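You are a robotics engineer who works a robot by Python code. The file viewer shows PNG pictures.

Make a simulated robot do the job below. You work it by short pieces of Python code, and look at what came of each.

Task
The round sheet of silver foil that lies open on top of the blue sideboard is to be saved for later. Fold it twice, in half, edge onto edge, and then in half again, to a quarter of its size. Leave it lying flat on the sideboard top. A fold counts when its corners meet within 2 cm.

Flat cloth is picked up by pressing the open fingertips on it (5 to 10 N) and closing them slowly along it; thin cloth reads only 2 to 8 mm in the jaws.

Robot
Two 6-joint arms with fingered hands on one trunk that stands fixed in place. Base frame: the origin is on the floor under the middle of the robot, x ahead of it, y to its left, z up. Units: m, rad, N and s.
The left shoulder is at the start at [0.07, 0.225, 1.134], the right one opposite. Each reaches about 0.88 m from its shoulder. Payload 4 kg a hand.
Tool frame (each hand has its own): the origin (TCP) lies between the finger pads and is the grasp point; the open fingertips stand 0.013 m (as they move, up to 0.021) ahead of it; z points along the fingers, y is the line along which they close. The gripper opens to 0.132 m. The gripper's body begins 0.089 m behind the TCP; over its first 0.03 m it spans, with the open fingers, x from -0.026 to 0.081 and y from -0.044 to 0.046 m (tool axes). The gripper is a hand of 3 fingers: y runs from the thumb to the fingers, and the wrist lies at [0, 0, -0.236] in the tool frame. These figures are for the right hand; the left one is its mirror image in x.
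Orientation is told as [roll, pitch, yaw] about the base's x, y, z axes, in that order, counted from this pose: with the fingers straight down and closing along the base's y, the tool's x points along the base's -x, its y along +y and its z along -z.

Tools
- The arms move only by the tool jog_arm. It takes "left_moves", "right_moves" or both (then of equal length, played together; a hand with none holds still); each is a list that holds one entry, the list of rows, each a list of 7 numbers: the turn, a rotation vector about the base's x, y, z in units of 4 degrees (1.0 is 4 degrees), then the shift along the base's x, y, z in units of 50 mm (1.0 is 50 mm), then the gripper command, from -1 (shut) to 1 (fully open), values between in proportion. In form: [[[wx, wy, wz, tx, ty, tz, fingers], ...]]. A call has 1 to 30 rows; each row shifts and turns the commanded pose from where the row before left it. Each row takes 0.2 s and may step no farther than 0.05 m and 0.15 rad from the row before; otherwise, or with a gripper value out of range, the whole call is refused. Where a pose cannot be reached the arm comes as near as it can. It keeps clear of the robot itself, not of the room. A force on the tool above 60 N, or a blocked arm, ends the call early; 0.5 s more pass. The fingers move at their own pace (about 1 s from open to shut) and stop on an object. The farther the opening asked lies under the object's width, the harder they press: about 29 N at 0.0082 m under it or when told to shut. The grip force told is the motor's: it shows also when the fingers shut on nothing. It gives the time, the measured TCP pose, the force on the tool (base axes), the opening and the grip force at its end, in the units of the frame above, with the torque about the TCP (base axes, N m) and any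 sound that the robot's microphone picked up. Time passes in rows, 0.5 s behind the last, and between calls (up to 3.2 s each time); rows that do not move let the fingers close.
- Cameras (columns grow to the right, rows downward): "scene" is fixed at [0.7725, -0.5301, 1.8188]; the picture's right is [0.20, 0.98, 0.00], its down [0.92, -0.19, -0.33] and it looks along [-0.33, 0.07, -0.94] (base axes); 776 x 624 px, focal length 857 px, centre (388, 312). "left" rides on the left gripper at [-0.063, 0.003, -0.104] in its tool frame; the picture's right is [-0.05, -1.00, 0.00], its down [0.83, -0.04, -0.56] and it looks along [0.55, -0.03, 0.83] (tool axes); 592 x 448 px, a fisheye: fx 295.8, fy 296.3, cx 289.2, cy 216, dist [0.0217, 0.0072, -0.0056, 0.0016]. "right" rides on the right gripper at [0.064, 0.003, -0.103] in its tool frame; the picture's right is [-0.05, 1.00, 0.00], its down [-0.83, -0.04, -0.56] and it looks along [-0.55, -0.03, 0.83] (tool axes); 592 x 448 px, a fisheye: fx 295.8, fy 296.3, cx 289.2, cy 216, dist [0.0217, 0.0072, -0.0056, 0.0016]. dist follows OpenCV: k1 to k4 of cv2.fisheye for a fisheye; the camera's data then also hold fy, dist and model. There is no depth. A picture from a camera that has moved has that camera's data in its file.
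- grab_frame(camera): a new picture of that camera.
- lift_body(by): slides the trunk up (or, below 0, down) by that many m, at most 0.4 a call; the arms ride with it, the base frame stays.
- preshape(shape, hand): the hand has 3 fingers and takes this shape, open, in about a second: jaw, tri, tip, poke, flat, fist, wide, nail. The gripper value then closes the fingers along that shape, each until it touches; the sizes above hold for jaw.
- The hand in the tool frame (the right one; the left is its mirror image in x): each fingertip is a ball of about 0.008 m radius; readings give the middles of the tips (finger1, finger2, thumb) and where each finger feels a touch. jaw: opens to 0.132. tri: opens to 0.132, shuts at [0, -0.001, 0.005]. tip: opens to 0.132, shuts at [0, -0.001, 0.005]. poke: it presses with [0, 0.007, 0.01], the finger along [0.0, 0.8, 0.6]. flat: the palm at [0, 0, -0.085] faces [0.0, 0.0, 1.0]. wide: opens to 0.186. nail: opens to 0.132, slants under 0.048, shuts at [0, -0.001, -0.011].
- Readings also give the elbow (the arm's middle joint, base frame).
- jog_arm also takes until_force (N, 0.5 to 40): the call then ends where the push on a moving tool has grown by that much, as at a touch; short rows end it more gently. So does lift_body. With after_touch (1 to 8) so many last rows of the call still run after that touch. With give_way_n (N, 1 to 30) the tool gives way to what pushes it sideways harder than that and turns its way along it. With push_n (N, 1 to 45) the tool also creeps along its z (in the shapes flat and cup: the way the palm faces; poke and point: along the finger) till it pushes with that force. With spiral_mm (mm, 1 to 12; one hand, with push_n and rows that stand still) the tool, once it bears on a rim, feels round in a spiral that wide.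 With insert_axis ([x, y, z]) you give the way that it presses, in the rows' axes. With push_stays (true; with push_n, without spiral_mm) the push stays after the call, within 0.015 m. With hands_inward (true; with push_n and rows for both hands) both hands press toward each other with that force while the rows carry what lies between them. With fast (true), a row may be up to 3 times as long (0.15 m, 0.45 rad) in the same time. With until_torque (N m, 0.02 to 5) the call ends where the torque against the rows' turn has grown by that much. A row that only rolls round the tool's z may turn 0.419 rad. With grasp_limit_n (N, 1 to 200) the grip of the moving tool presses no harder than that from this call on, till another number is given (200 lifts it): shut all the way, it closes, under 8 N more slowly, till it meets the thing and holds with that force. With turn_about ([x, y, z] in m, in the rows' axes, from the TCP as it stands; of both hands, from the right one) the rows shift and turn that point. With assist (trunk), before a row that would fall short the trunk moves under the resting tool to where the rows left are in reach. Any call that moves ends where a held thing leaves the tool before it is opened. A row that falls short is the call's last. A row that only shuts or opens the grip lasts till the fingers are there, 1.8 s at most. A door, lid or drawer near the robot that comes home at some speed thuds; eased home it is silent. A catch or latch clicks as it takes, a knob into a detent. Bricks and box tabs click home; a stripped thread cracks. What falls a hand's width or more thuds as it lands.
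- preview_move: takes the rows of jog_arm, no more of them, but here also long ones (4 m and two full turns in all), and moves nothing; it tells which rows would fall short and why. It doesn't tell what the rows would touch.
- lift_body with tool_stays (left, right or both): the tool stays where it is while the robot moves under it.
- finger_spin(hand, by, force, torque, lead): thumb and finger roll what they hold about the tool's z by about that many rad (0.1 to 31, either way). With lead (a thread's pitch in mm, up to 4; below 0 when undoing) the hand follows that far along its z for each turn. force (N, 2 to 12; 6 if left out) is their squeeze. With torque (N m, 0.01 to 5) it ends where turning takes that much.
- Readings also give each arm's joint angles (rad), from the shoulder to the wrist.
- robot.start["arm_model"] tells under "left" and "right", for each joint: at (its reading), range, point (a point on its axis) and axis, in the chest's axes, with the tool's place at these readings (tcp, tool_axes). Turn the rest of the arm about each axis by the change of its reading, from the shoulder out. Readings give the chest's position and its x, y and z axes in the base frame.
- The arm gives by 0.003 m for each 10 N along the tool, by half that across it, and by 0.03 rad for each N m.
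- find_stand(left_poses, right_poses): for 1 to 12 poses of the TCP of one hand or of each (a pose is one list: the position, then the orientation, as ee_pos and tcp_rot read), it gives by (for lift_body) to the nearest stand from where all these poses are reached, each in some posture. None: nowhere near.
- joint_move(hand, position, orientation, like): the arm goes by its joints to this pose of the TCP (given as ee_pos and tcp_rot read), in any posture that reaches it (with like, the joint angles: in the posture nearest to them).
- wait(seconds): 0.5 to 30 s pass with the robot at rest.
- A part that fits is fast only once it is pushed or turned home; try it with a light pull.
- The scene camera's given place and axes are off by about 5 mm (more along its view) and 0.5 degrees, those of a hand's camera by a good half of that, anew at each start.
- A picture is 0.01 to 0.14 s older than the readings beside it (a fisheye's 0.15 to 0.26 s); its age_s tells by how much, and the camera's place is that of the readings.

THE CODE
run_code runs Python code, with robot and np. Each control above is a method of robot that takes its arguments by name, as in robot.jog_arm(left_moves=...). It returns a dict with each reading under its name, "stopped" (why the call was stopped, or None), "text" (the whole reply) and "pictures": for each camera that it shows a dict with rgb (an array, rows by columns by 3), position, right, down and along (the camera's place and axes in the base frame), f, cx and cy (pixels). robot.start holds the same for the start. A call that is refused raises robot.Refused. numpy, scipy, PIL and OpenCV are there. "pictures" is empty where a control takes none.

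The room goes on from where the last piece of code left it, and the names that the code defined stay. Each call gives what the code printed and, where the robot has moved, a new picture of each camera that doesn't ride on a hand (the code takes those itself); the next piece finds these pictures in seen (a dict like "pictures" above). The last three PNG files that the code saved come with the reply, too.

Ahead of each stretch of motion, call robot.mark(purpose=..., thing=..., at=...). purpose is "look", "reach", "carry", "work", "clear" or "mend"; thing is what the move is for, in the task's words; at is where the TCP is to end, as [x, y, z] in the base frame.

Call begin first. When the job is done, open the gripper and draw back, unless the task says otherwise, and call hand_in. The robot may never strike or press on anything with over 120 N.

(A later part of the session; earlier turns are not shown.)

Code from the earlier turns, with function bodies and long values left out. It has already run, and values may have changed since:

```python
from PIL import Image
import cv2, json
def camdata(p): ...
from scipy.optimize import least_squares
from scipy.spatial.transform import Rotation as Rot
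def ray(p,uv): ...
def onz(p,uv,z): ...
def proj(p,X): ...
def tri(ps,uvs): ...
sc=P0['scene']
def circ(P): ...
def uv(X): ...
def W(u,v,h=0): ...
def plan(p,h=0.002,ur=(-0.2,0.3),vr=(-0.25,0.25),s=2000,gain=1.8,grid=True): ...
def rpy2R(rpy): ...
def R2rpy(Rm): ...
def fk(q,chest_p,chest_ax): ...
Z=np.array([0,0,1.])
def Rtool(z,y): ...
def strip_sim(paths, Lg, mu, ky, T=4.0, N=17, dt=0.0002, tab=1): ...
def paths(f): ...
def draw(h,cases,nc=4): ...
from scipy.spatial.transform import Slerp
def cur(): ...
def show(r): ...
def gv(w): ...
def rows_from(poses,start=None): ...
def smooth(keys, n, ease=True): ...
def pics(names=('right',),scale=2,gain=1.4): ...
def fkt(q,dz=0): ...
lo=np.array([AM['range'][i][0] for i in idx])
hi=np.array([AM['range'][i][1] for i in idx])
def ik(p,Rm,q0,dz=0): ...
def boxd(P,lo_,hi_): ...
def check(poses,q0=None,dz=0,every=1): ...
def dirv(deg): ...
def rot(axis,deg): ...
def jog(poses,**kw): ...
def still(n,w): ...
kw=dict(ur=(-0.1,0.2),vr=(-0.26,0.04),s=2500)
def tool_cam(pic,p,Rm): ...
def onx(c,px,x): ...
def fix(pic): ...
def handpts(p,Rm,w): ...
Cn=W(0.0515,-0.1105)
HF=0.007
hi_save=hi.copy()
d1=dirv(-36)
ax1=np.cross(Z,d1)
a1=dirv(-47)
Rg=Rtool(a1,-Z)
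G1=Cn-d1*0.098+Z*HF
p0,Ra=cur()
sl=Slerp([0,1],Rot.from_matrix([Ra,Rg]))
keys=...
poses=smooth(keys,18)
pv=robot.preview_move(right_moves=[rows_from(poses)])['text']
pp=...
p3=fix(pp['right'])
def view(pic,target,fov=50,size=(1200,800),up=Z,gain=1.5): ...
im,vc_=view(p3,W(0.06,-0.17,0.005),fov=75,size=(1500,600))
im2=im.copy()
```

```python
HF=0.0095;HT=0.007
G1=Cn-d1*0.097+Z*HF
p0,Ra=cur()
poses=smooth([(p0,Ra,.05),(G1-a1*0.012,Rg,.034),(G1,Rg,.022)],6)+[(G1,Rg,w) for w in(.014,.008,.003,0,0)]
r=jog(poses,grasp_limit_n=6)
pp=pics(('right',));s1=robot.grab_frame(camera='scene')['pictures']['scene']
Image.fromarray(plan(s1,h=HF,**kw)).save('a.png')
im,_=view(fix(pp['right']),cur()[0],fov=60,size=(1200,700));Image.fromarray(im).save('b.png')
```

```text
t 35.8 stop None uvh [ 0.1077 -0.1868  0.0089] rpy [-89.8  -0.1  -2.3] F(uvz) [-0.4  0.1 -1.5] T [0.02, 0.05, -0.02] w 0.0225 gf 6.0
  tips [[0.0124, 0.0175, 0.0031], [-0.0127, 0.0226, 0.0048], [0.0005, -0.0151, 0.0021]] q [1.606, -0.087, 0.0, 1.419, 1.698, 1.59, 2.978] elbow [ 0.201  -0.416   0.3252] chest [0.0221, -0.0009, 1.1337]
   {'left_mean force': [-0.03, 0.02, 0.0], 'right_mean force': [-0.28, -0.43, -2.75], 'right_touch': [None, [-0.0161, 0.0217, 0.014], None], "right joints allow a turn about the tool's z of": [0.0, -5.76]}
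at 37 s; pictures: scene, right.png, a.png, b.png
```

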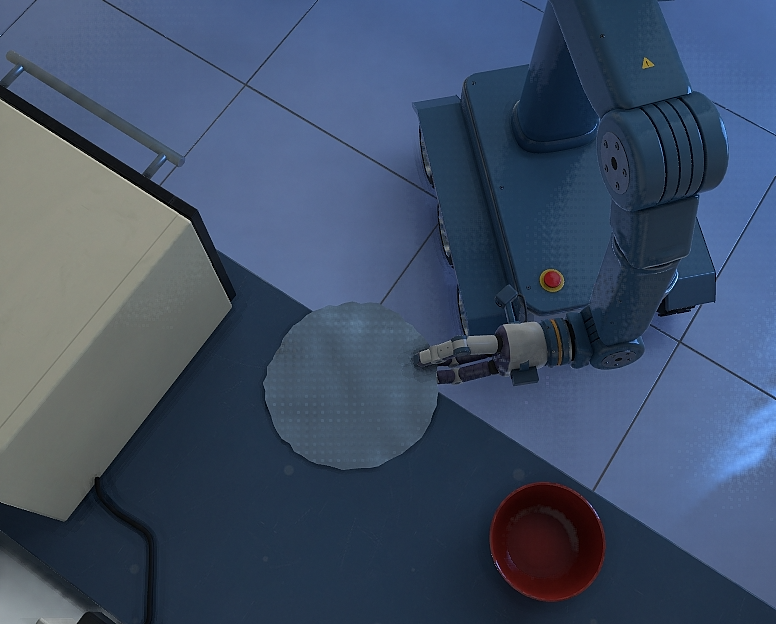

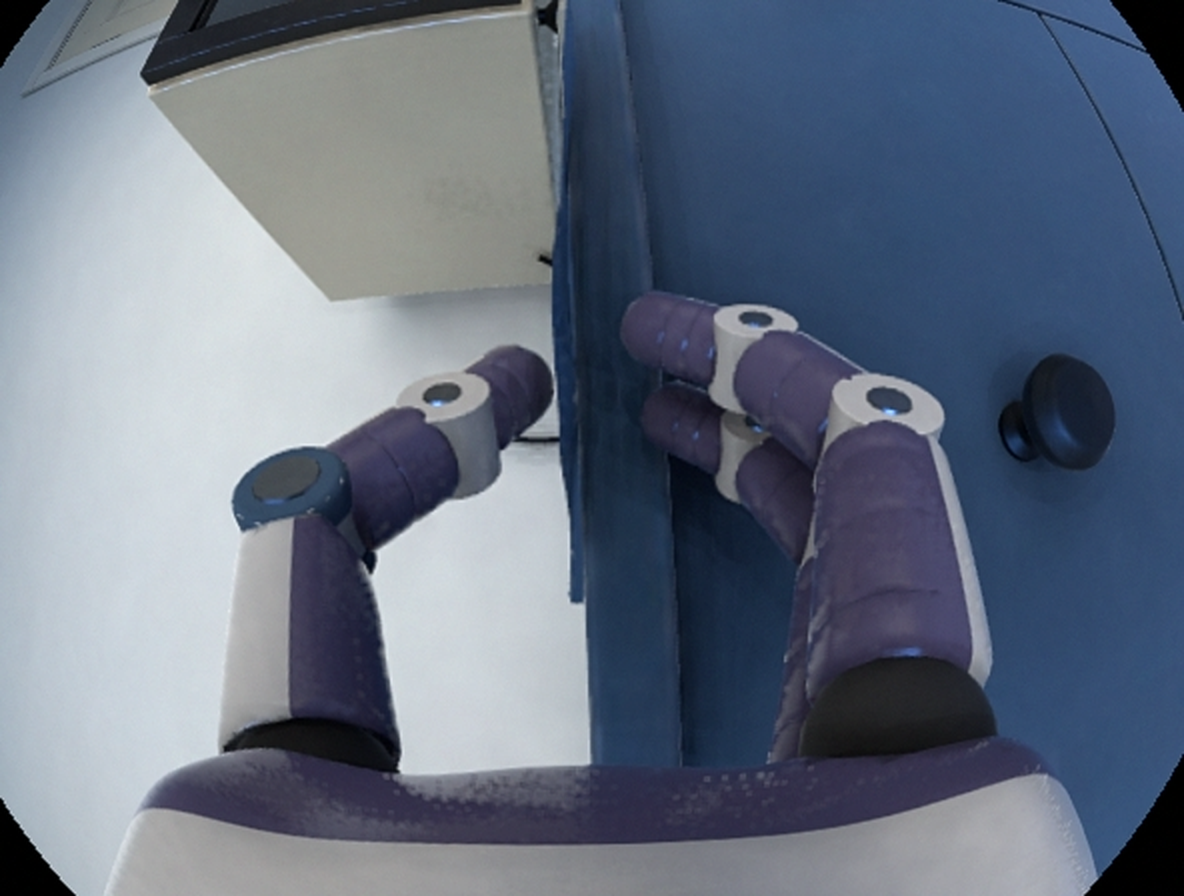

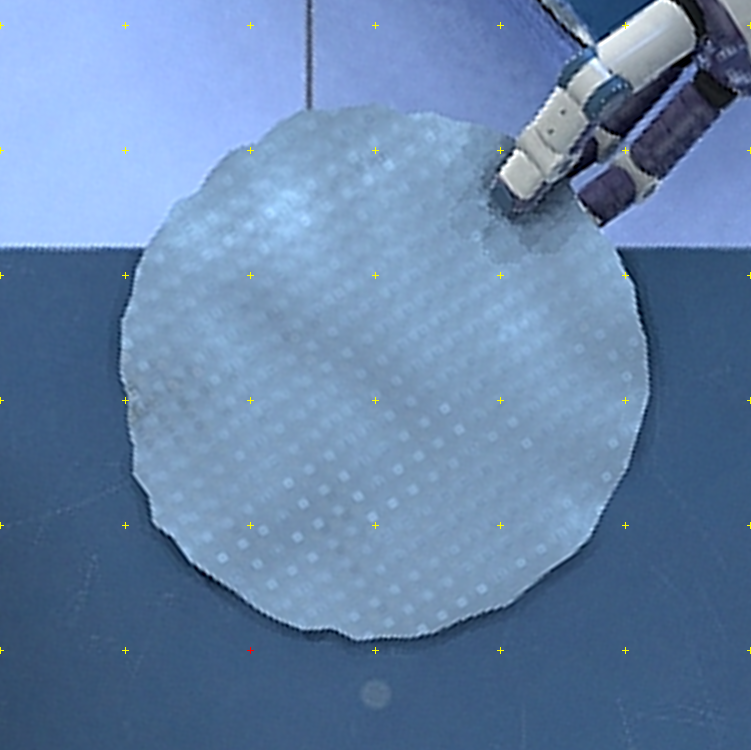

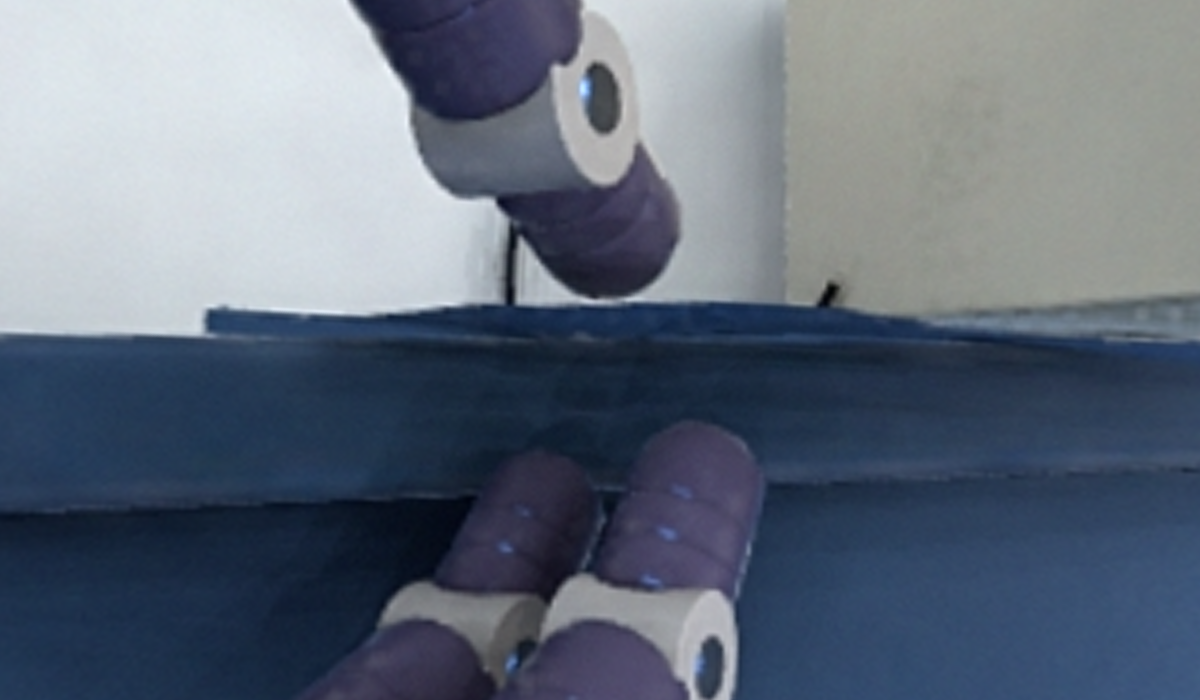

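```python
G1=W(0.104,-0.1925,0.011)
robot.mark(purpose='mend',thing='rim of the foil',at=list(G1))
p0,Ra=cur()
poses=[((p0+G1)/2,Rg,0),(G1,Rg,0),(G1,Rg,0)]
r=jog(poses,grasp_limit_n=6)
pp=pics(('right',));s1=robot.grab_frame(camera='scene')['pictures']['scene']
Image.fromarray(plan(s1,h=HF,**kw)).save('a.png')
im,_=view(fix(pp['right']),cur()[0],fov=60,size=(1200,700));Image.fromarray(im).save('b.png')
```

```text
t 37.8 stop None uvh [ 0.1056 -0.1928  0.0112] rpy [-89.9  -0.2  -2.3] F(uvz) [-0.1  0.2  0.6] T [0.01, 0.01, 0.02] w 0.0104 gf 0.1
  tips [[0.0128, 0.0148, 0.0045], [-0.0116, 0.0133, 0.005], [0.0004, -0.0136, 0.0038]] q [1.616, -0.094, 0.0, 1.449, 1.703, 1.588, 2.998] elbow [ 0.2022 -0.4157  0.3294] chest [0.0219, -0.0006, 1.1337]
   {"right joints allow a turn about the tool's z of": [0.0, -5.934]}
at 38 s; pictures: scene, right.png, a.png, b.png
```

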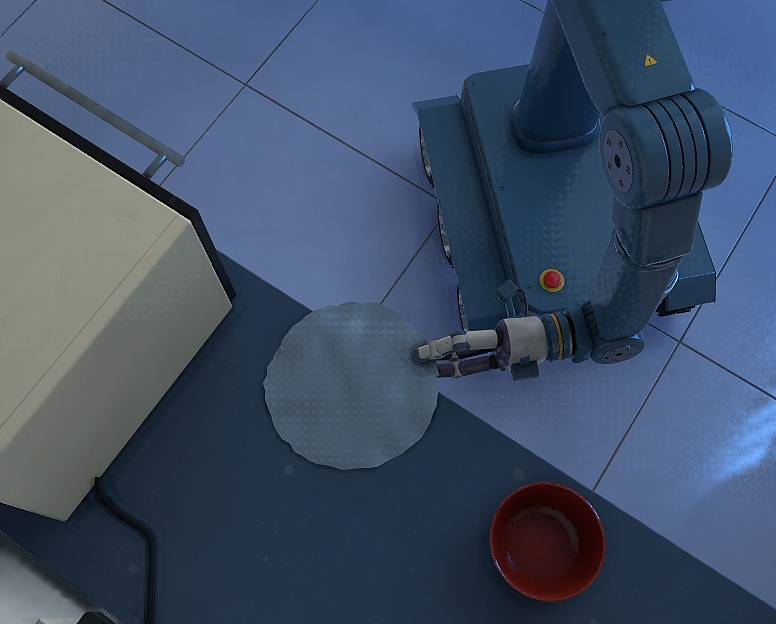

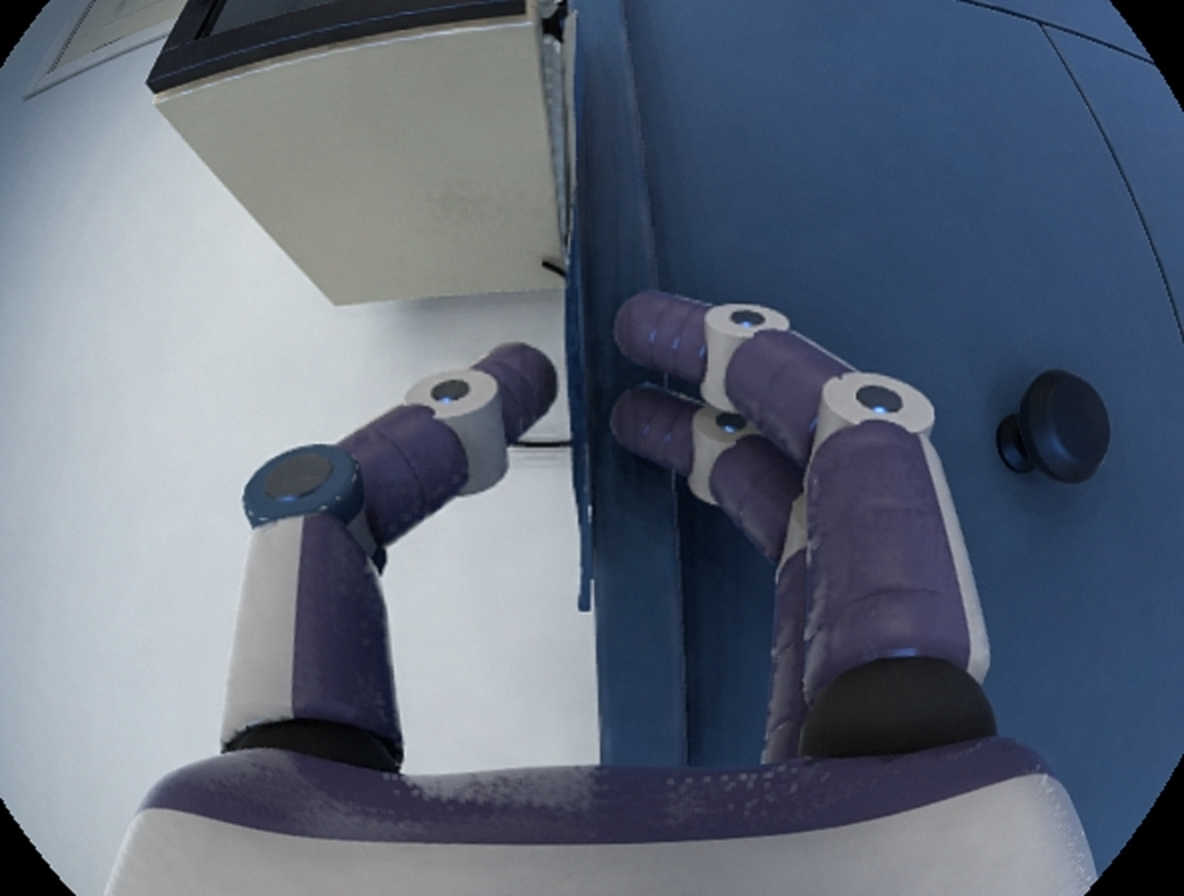

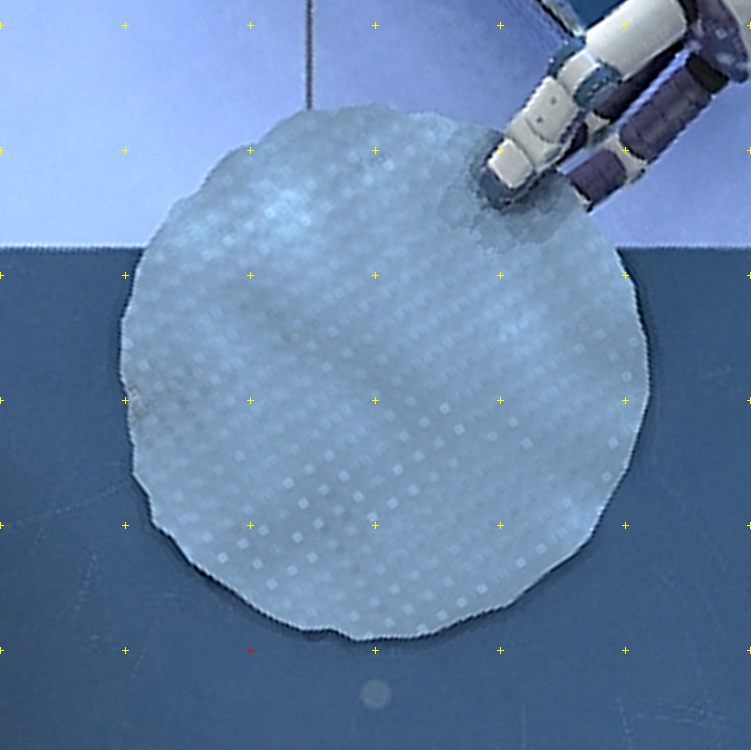

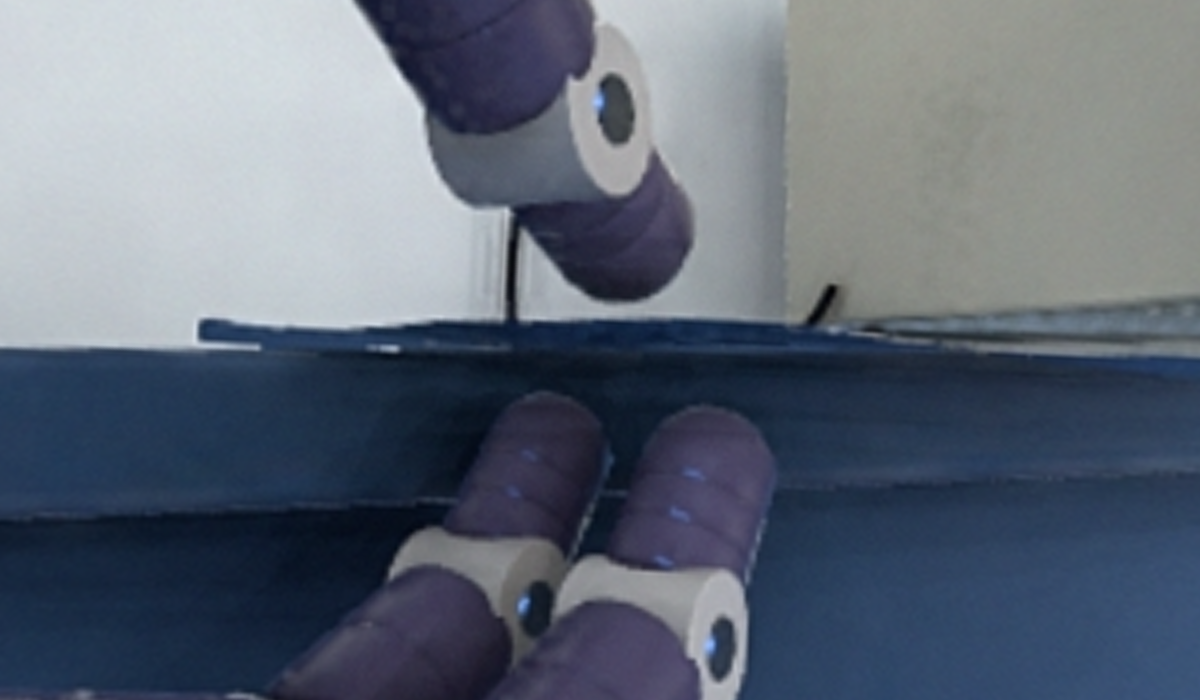

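```python
robot.mark(purpose='reach',thing='rim of the foil',at=list(G1))
r=robot.jog_arm(right_moves=[still(1,0)],grasp_limit_n=8);show(r)
pp=pics(('right',));s1=robot.grab_frame(camera='scene')['pictures']['scene']
Image.fromarray(plan(s1,h=HF,**kw)).save('a.png')
im,_=view(fix(pp['right']),cur()[0],fov=60,size=(1200,700));Image.fromarray(im).save('b.png')
```

```text
t 38.6 stop None uvh [ 0.1056 -0.1928  0.0111] rpy [-89.9  -0.2  -2.3] F(uvz) [ 0.4 -0.3 -0.4] T [0.02, 0.04, 0.02] w 0.0 gf 3.1
  tips [[0.0116, 0.0064, 0.0054], [-0.0117, 0.0076, 0.0071], [-0.0004, -0.0063, 0.0066]] q [1.616, -0.094, 0.0, 1.449, 1.703, 1.588, 2.998] elbow [ 0.2022 -0.4157  0.3294] chest [0.0218, -0.0006, 1.1337]
   {'left_mean force': [0.39, -0.14, 0.17], 'right_mean force': [-0.05, -0.34, 0.31], "right joints allow a turn about the tool's z of": [0.0, -5.934]}
at 39 s; pictures: scene, right.png, a.png, b.png
```

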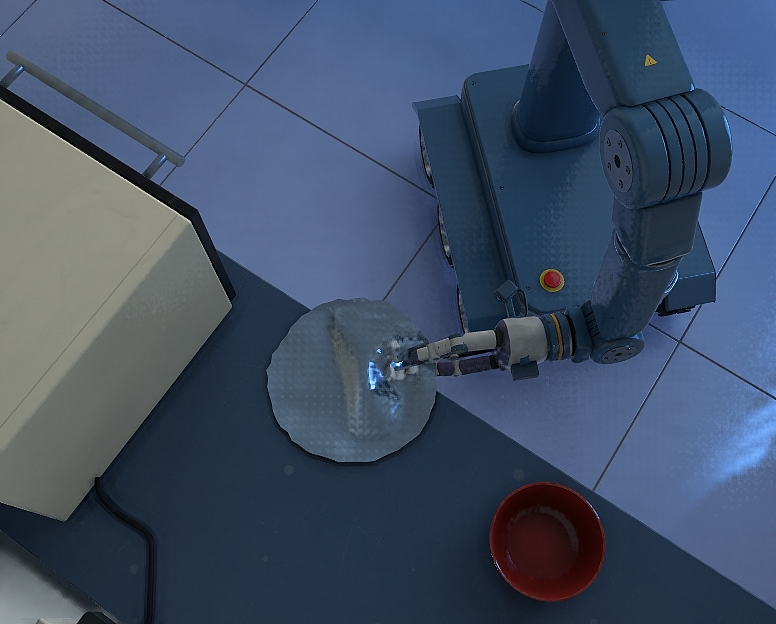

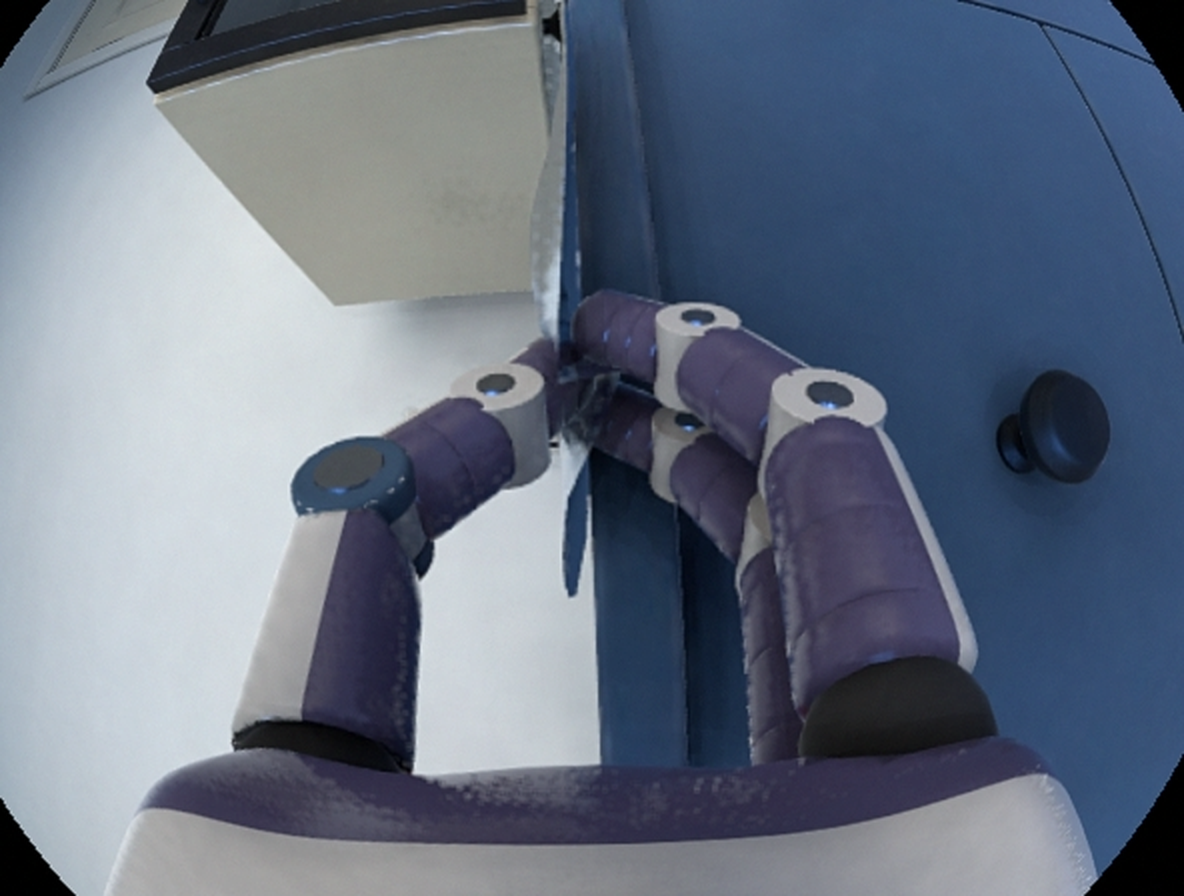

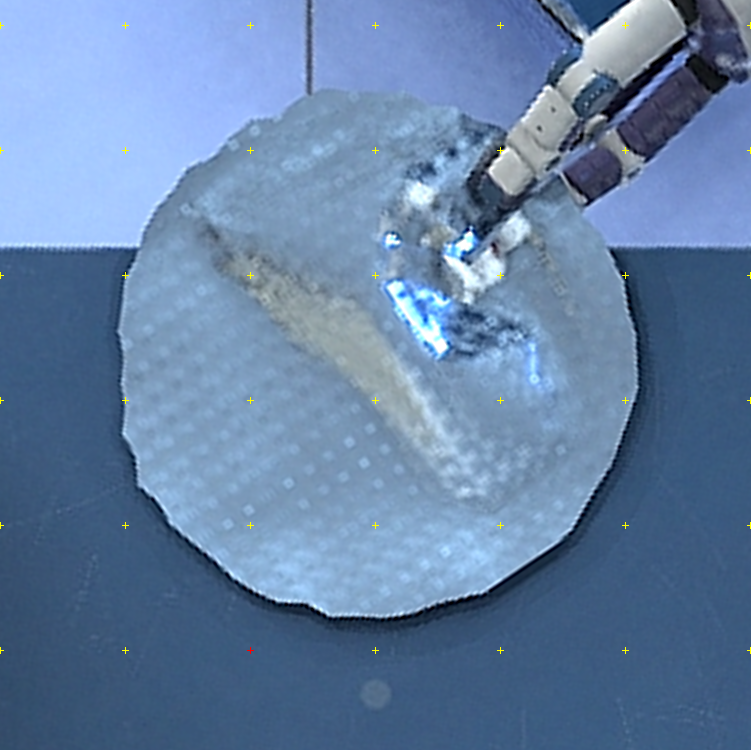

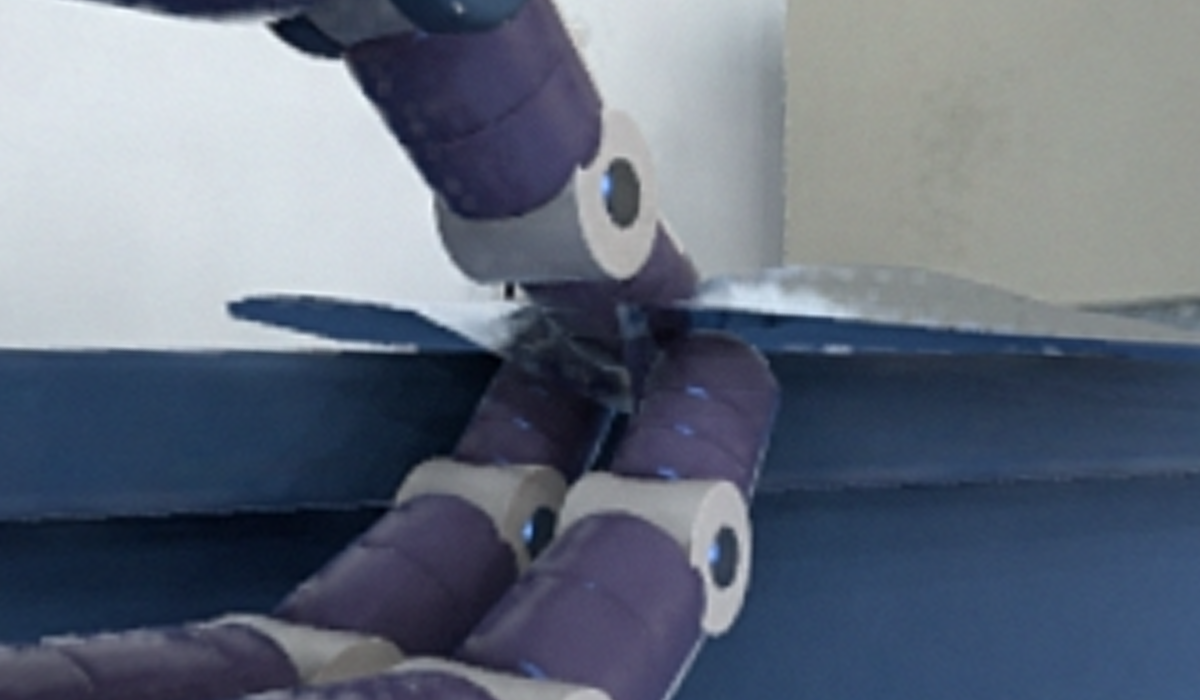

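```python
G1=W(0.1056,-0.1928,0.011)
def fp(x,h,ang,lat=0): return (G1+d1*x+Z*h+ax1*lat,rot(ax1,ang)@Rg,0)
robot.mark(purpose='work',thing='silver foil, first fold',at=list(fp(0.19,0.02,95)[0]))
p0,Ra=cur()
poses=smooth([(p0,Ra,0),fp(0.008,0.04,20),fp(0.035,0.085,48)],10)
q=check(poses,every=3)
pv=robot.preview_move(right_moves=[rows_from(poses)])['text'];print(pv)
def look(target=None,fov=90,h=HF,ur=(-0.15,0.2),vr=(-0.27,0.08),left=False):
    global pp,s1,pr
    pp=pics(('right',));s1=robot.grab_frame(camera='scene')['pictures']['scene'];pr=fix(pp['right'])
    Image.fromarray(plan(s1,h=h,ur=ur,vr=vr,s=2500)).save('a.png')
    if target is not None:
        im,_=view(pr,target,fov=fov,size=(1200,800));Image.fromarray(im).save('b.png')
if pv.startswith('every row'):
    r=jog(poses);look(W(0.04,-0.11,0.03))
```

```text
0 [ 0.1053 -0.1922  0.0175] [ 1.67 -0.1   1.51  1.72  1.53  2.99] err 0.0 0.0 elb [ 0.22 -0.4   0.34] wr [ 0.28 -0.35  0.03] oven 0.328
3 [ 0.1016 -0.1872  0.0472] [ 1.94 -0.07  1.73  1.74  1.27  2.88] err 0.0 0.0 elb [ 0.21 -0.4   0.42] wr [ 0.27 -0.34  0.12] oven 0.319
6 [ 0.0934 -0.176   0.078 ] [2.21 0.1  1.87 1.76 1.05 2.63] err 0.0 0.0 elb [ 0.14 -0.39  0.5 ] wr [ 0.24 -0.3   0.21] oven 0.296
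9 [ 0.085  -0.1645  0.096 ] [2.36 0.29 1.87 1.82 0.99 2.37] err 0.0 0.0 elb [ 0.08 -0.37  0.54] wr [ 0.21 -0.26  0.27] oven 0.274
every row is in reach
right fingertips at the last pose, as now bent (base frame): [[0.472, -0.46, 0.881], [0.495, -0.459, 0.876], [0.485, -0.467, 0.886]]
t 43.1 stop None uvh [ 0.0841 -0.1636  0.096 ] rpy [-42.6   8.    1.5] F(uvz) [-0.1 -0.3  0.2] T [-0.02, -0.05, 0.04] w 0.0 gf 8.3
  tips [[0.0118, 0.0049, 0.0058], [-0.0122, 0.0057, 0.0068], [-0.0005, -0.0052, 0.0058]] q [2.367, 0.297, 0.0, 1.881, 1.798, 0.993, 2.379] elbow [ 0.0561 -0.3907  0.5403] chest [0.0218, -0.0006, 1.1337]
   {"right joints allow a turn about the tool's z of": [0.698, -5.236]}
at 44 s; pictures: scene, right.png, a.png, b.png
```

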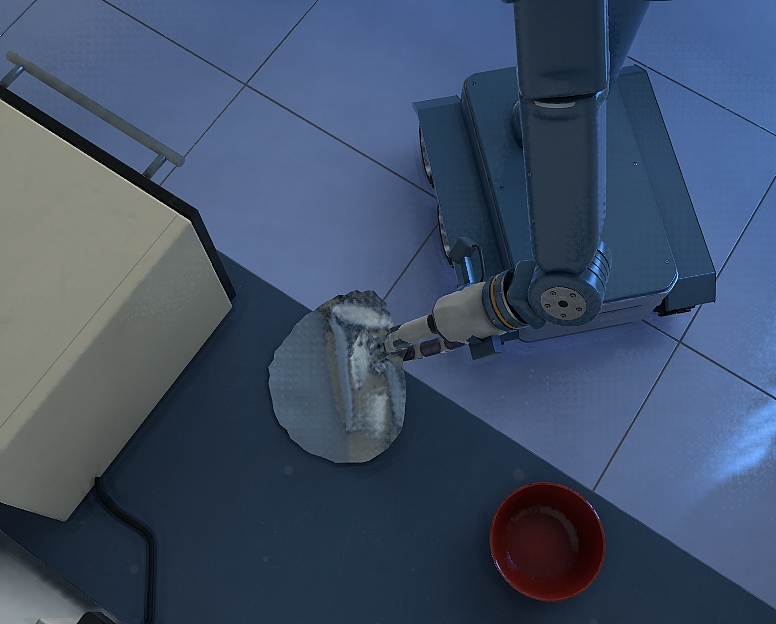

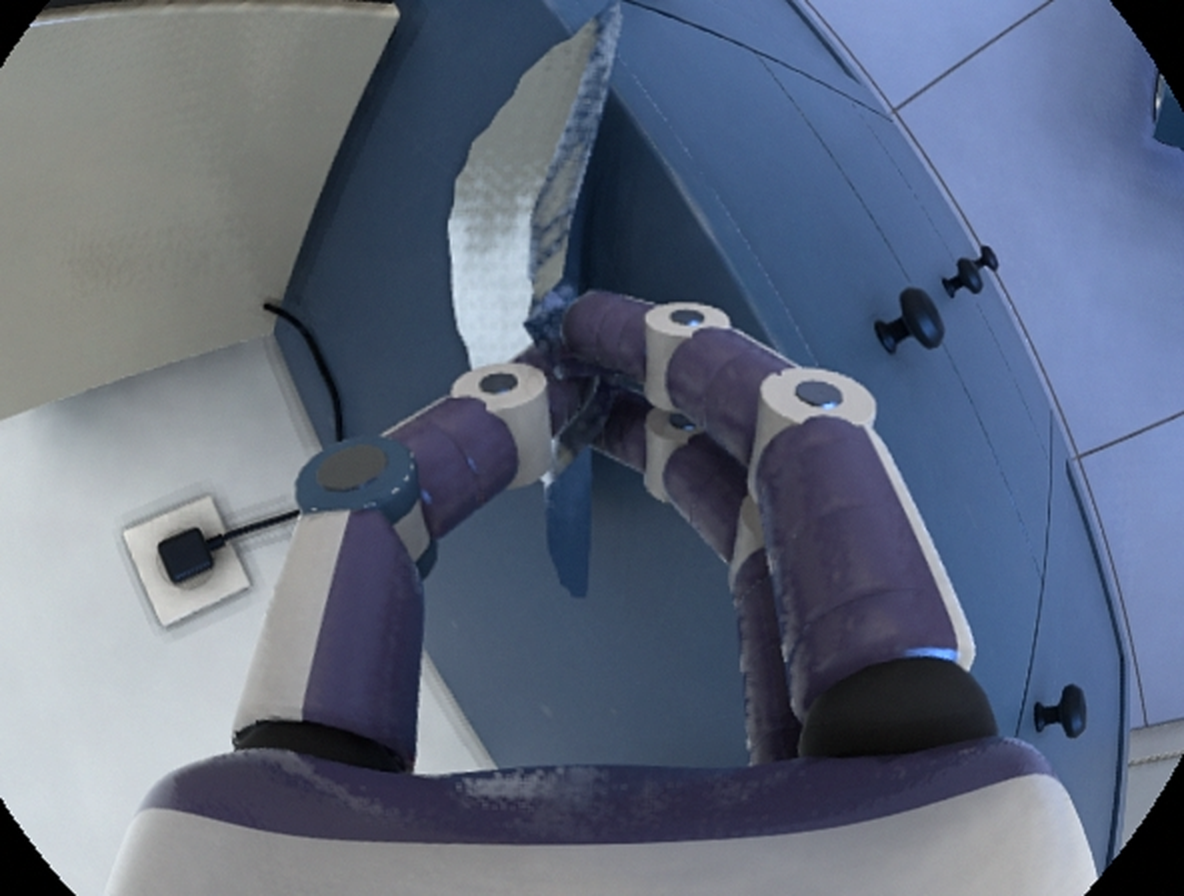

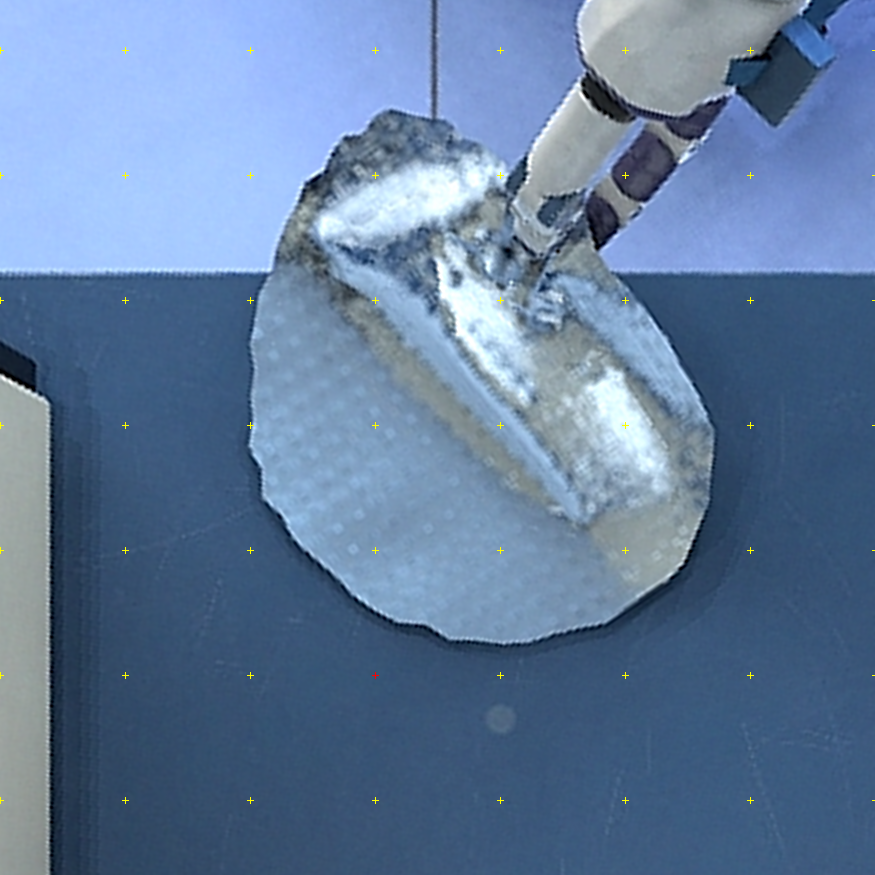

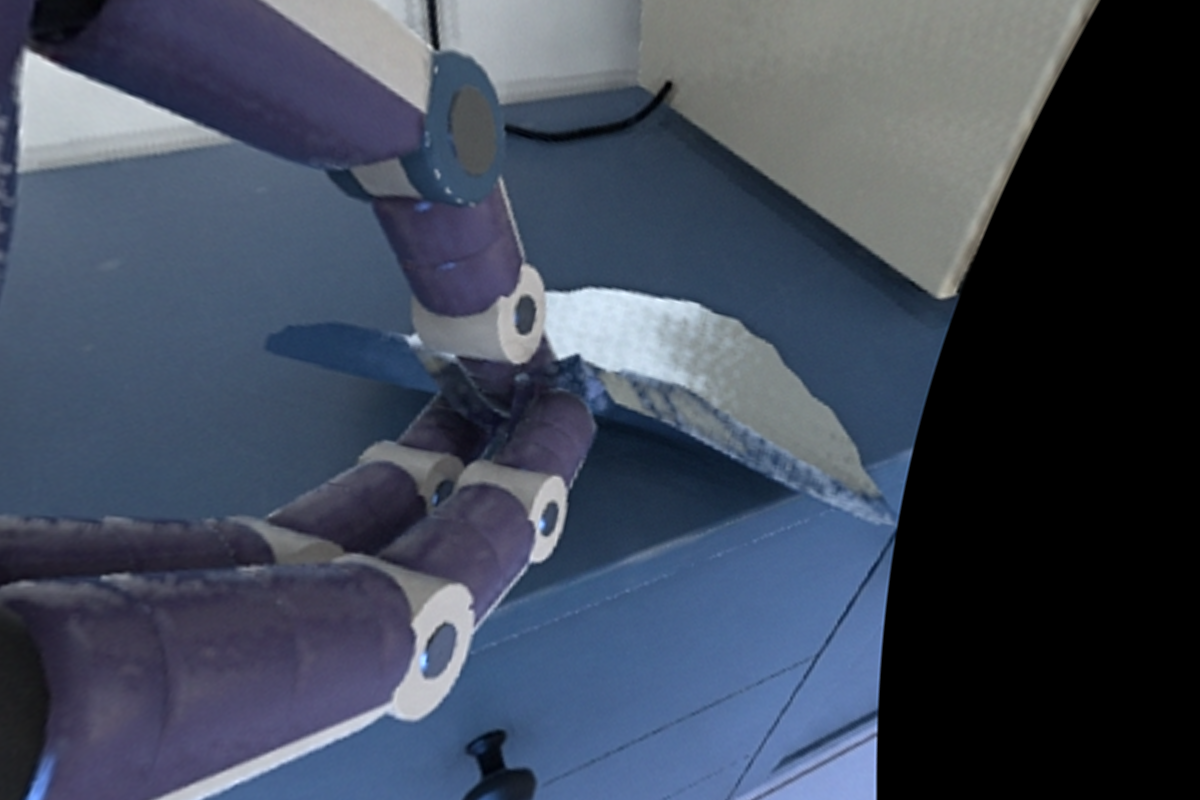

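```python
def foilmask(p,thr=(50,63)):
    g=cv2.GaussianBlur(p['rgb'].astype(np.float32),(0,0),0.6)
    return ((g[...,0]>thr[0])&(g[...,1]>thr[1])).astype(np.uint8)
def rimpts(p,c,angs,h=HF,r0=0.08,r1=0.135):
    # outermost bright-to-dark step along rays from c (u,v)
    g=p['rgb'].astype(np.float32).mean(2);out=[]
    for a in angs:
        rs=np.arange(r0,r1,0.0004);X=W(c[0],c[1],h)+rs[:,None]*dirv(a);q=proj(p,X).astype(np.float32)
        v=cv2.remap(g,q[None,:,0],q[None,:,1],cv2.INTER_LINEAR)[0];dv=v[4:]-v[:-4];i=np.argmin(dv)+2;out.append(uv(X[i])[0,:2])
    return np.array(out)
def circR(P,Rr):
    r=least_squares(lambda q:np.hypot(P[:,0]-q[0],P[:,1]-q[1])-Rr,P.mean(0)*0+[0.05,-0.11],loss='soft_l1',f_scale=.002);return np.round(r.x,4),np.round(np.std(r.fun),4)
P=rimpts(sc,(0,0),np.arange(0,360,4));print('start',circ(P));RF=circ(P)[0][2]
P=rimpts(s1,(0.05,-0.118),np.arange(-105,20,4));print(circ(P),circR(P,RF))
Image.fromarray(plan(s1,h=HF,ur=(-0.08,0.18),vr=(-0.25,0.01),s=4000,gain=1.5)).save('a.png')
Image.fromarray(plan(pr,h=HF,ur=(-0.08,0.18),vr=(-0.25,0.01),s=4000,gain=1.2)).save('b.png')
```

```text
start (array([0.0019, 0.0006, 0.1064]), np.float64(0.0015))
(array([ 0.0493, -0.1139,  0.1004]), np.float64(0.0011)) (array([ 0.0541, -0.119 ]), np.float64(0.0016))
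at 44 s; pictures: a.png, b.png
```

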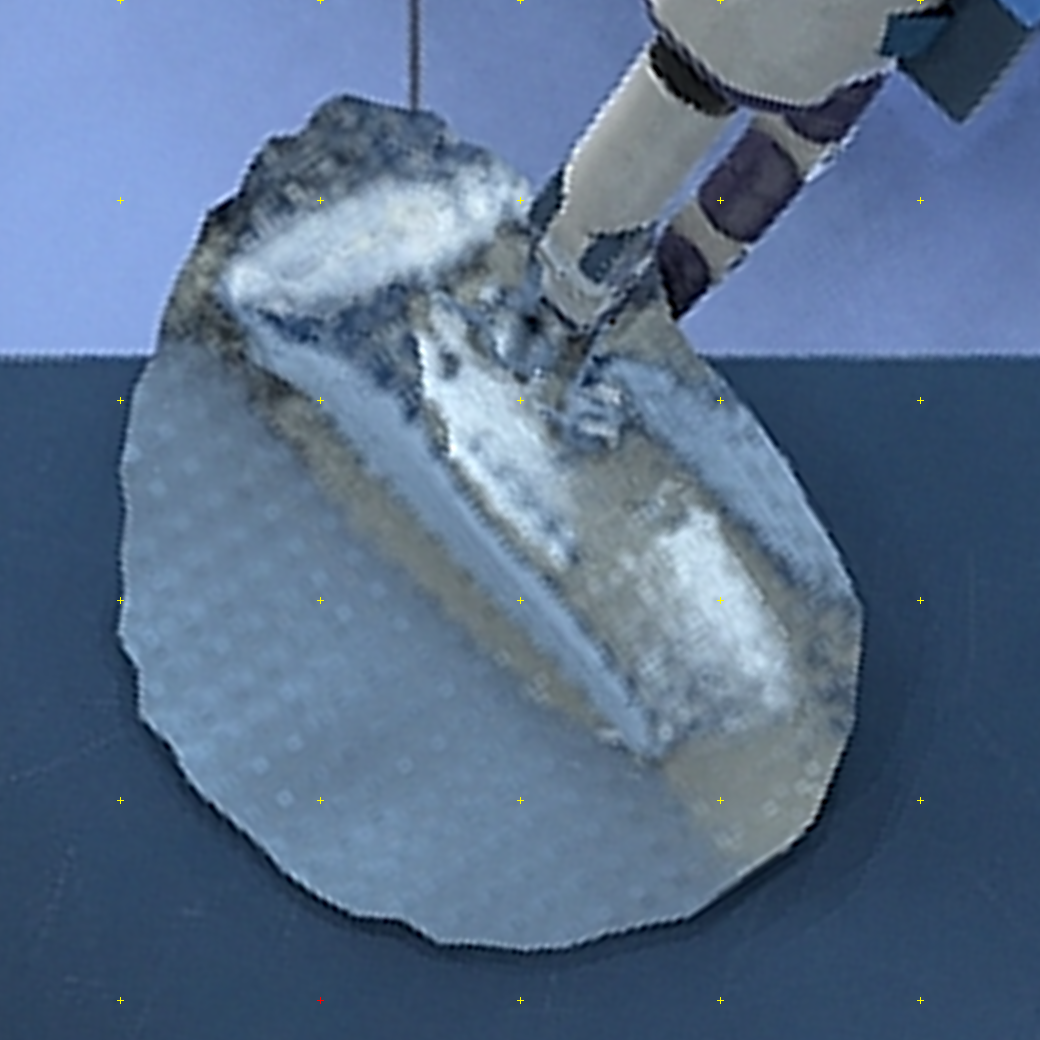

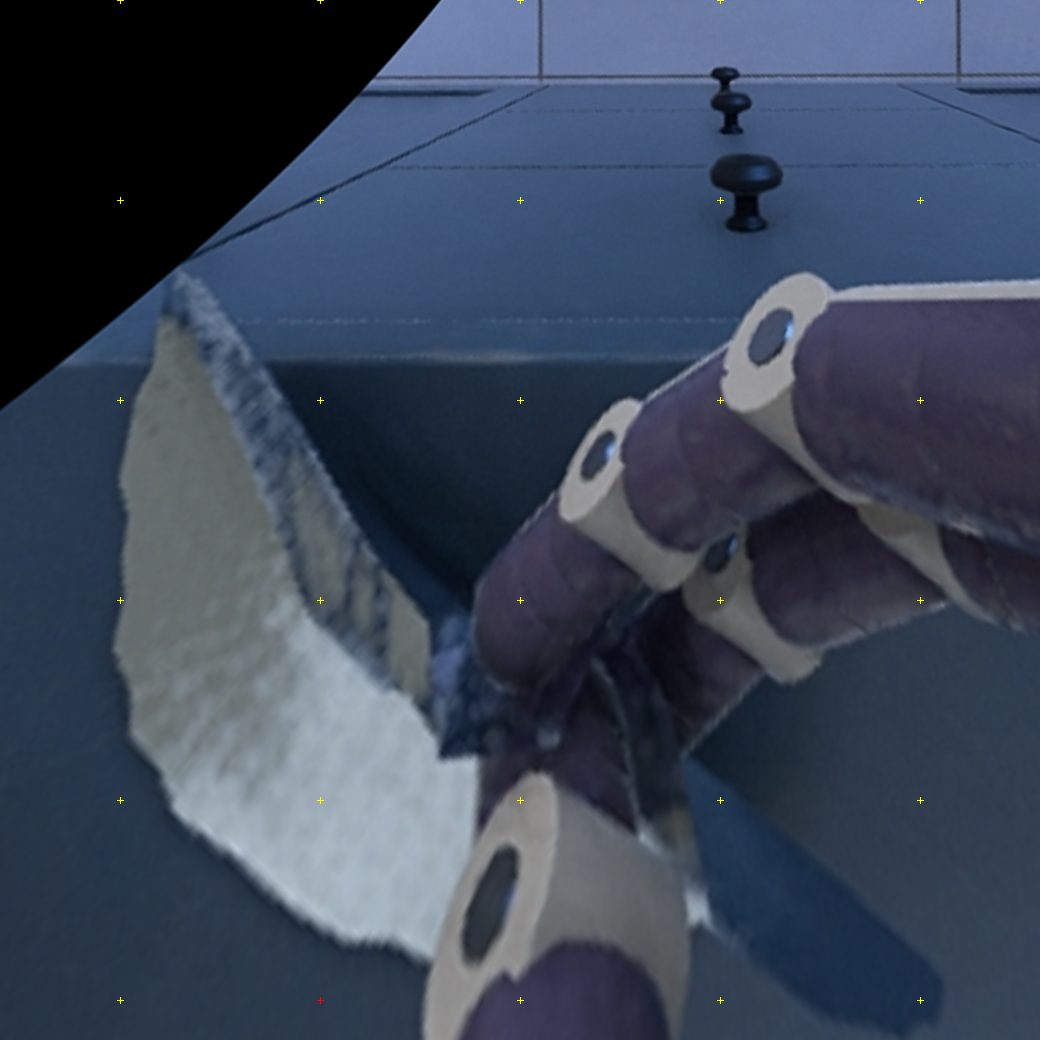

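```python
c1=W(0.054,-0.119,HF);n1=dirv(-43);axn=np.cross(Z,n1);R48=rot(ax1,48)@Rg
def fq(s,h,ang,lat=-0.010,w=0): return (c1+n1*s+Z*h+axn*lat,rot(axn,ang-48)@R48,w)
p0,Ra=cur()
poses=smooth([(p0,Ra,0),fq(-0.025,0.097,72),fq(0.008,0.095,96)],8)
q=check(poses,every=3)
pv=robot.preview_move(right_moves=[rows_from(poses)])['text'];print(pv)
if pv.startswith('every row'):
    r=jog(poses);look(W(0.04,-0.11,0.03))
```

```text
0 [ 0.0809 -0.1608  0.0987] [2.4  0.36 1.87 1.82 0.98 2.3 ] err 0.0 0.0 elb [ 0.05 -0.37  0.54] wr [ 0.2  -0.25  0.28] oven 0.265
3 [ 0.0638 -0.1441  0.1065] [2.54 0.68 1.75 2.   1.01 1.85] err 0.0 0.0 elb [-0.05 -0.34  0.53] wr [ 0.13 -0.18  0.33] oven 0.221
6 [ 0.0451 -0.1242  0.1053] [2.54 0.88 1.48 2.31 1.12 1.36] err 0.0 0.0 elb [-0.1  -0.33  0.49] wr [ 0.06 -0.1   0.34] oven 0.178
7 [ 0.0412 -0.12    0.1045] [2.52 0.9  1.41 2.4  1.16 1.26] err 0.0 0.0 elb [-0.11 -0.33  0.48] wr [ 0.05 -0.09  0.34] oven 0.17
every row is in reach
right fingertips at the last pose, as now bent (base frame): [[0.472, -0.517, 0.891], [0.495, -0.512, 0.887], [0.485, -0.525, 0.889]]
t 50.3 stop None uvh [ 0.0404 -0.1206  0.1048] rpy [5.8 6.2 7.6] F(uvz) [-0.4  1.   1.3] T [-0.03, -0.02, -0.03] w 0.0 gf 8.5
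  tips [[0.0117, 0.0034, 0.0051], [-0.0122, 0.0057, 0.0068], [-0.0005, -0.0052, 0.0058]] q [2.513, 0.901, 0.0, 1.408, 2.398, 1.162, 1.262] elbow [-0.1217 -0.3401  0.4865] chest [0.0217, -0.0006, 1.1337]
   {"right joints allow a turn about the tool's z of": [1.745, -4.189]}
at 51 s; pictures: scene, right.png, a.png, b.png
```

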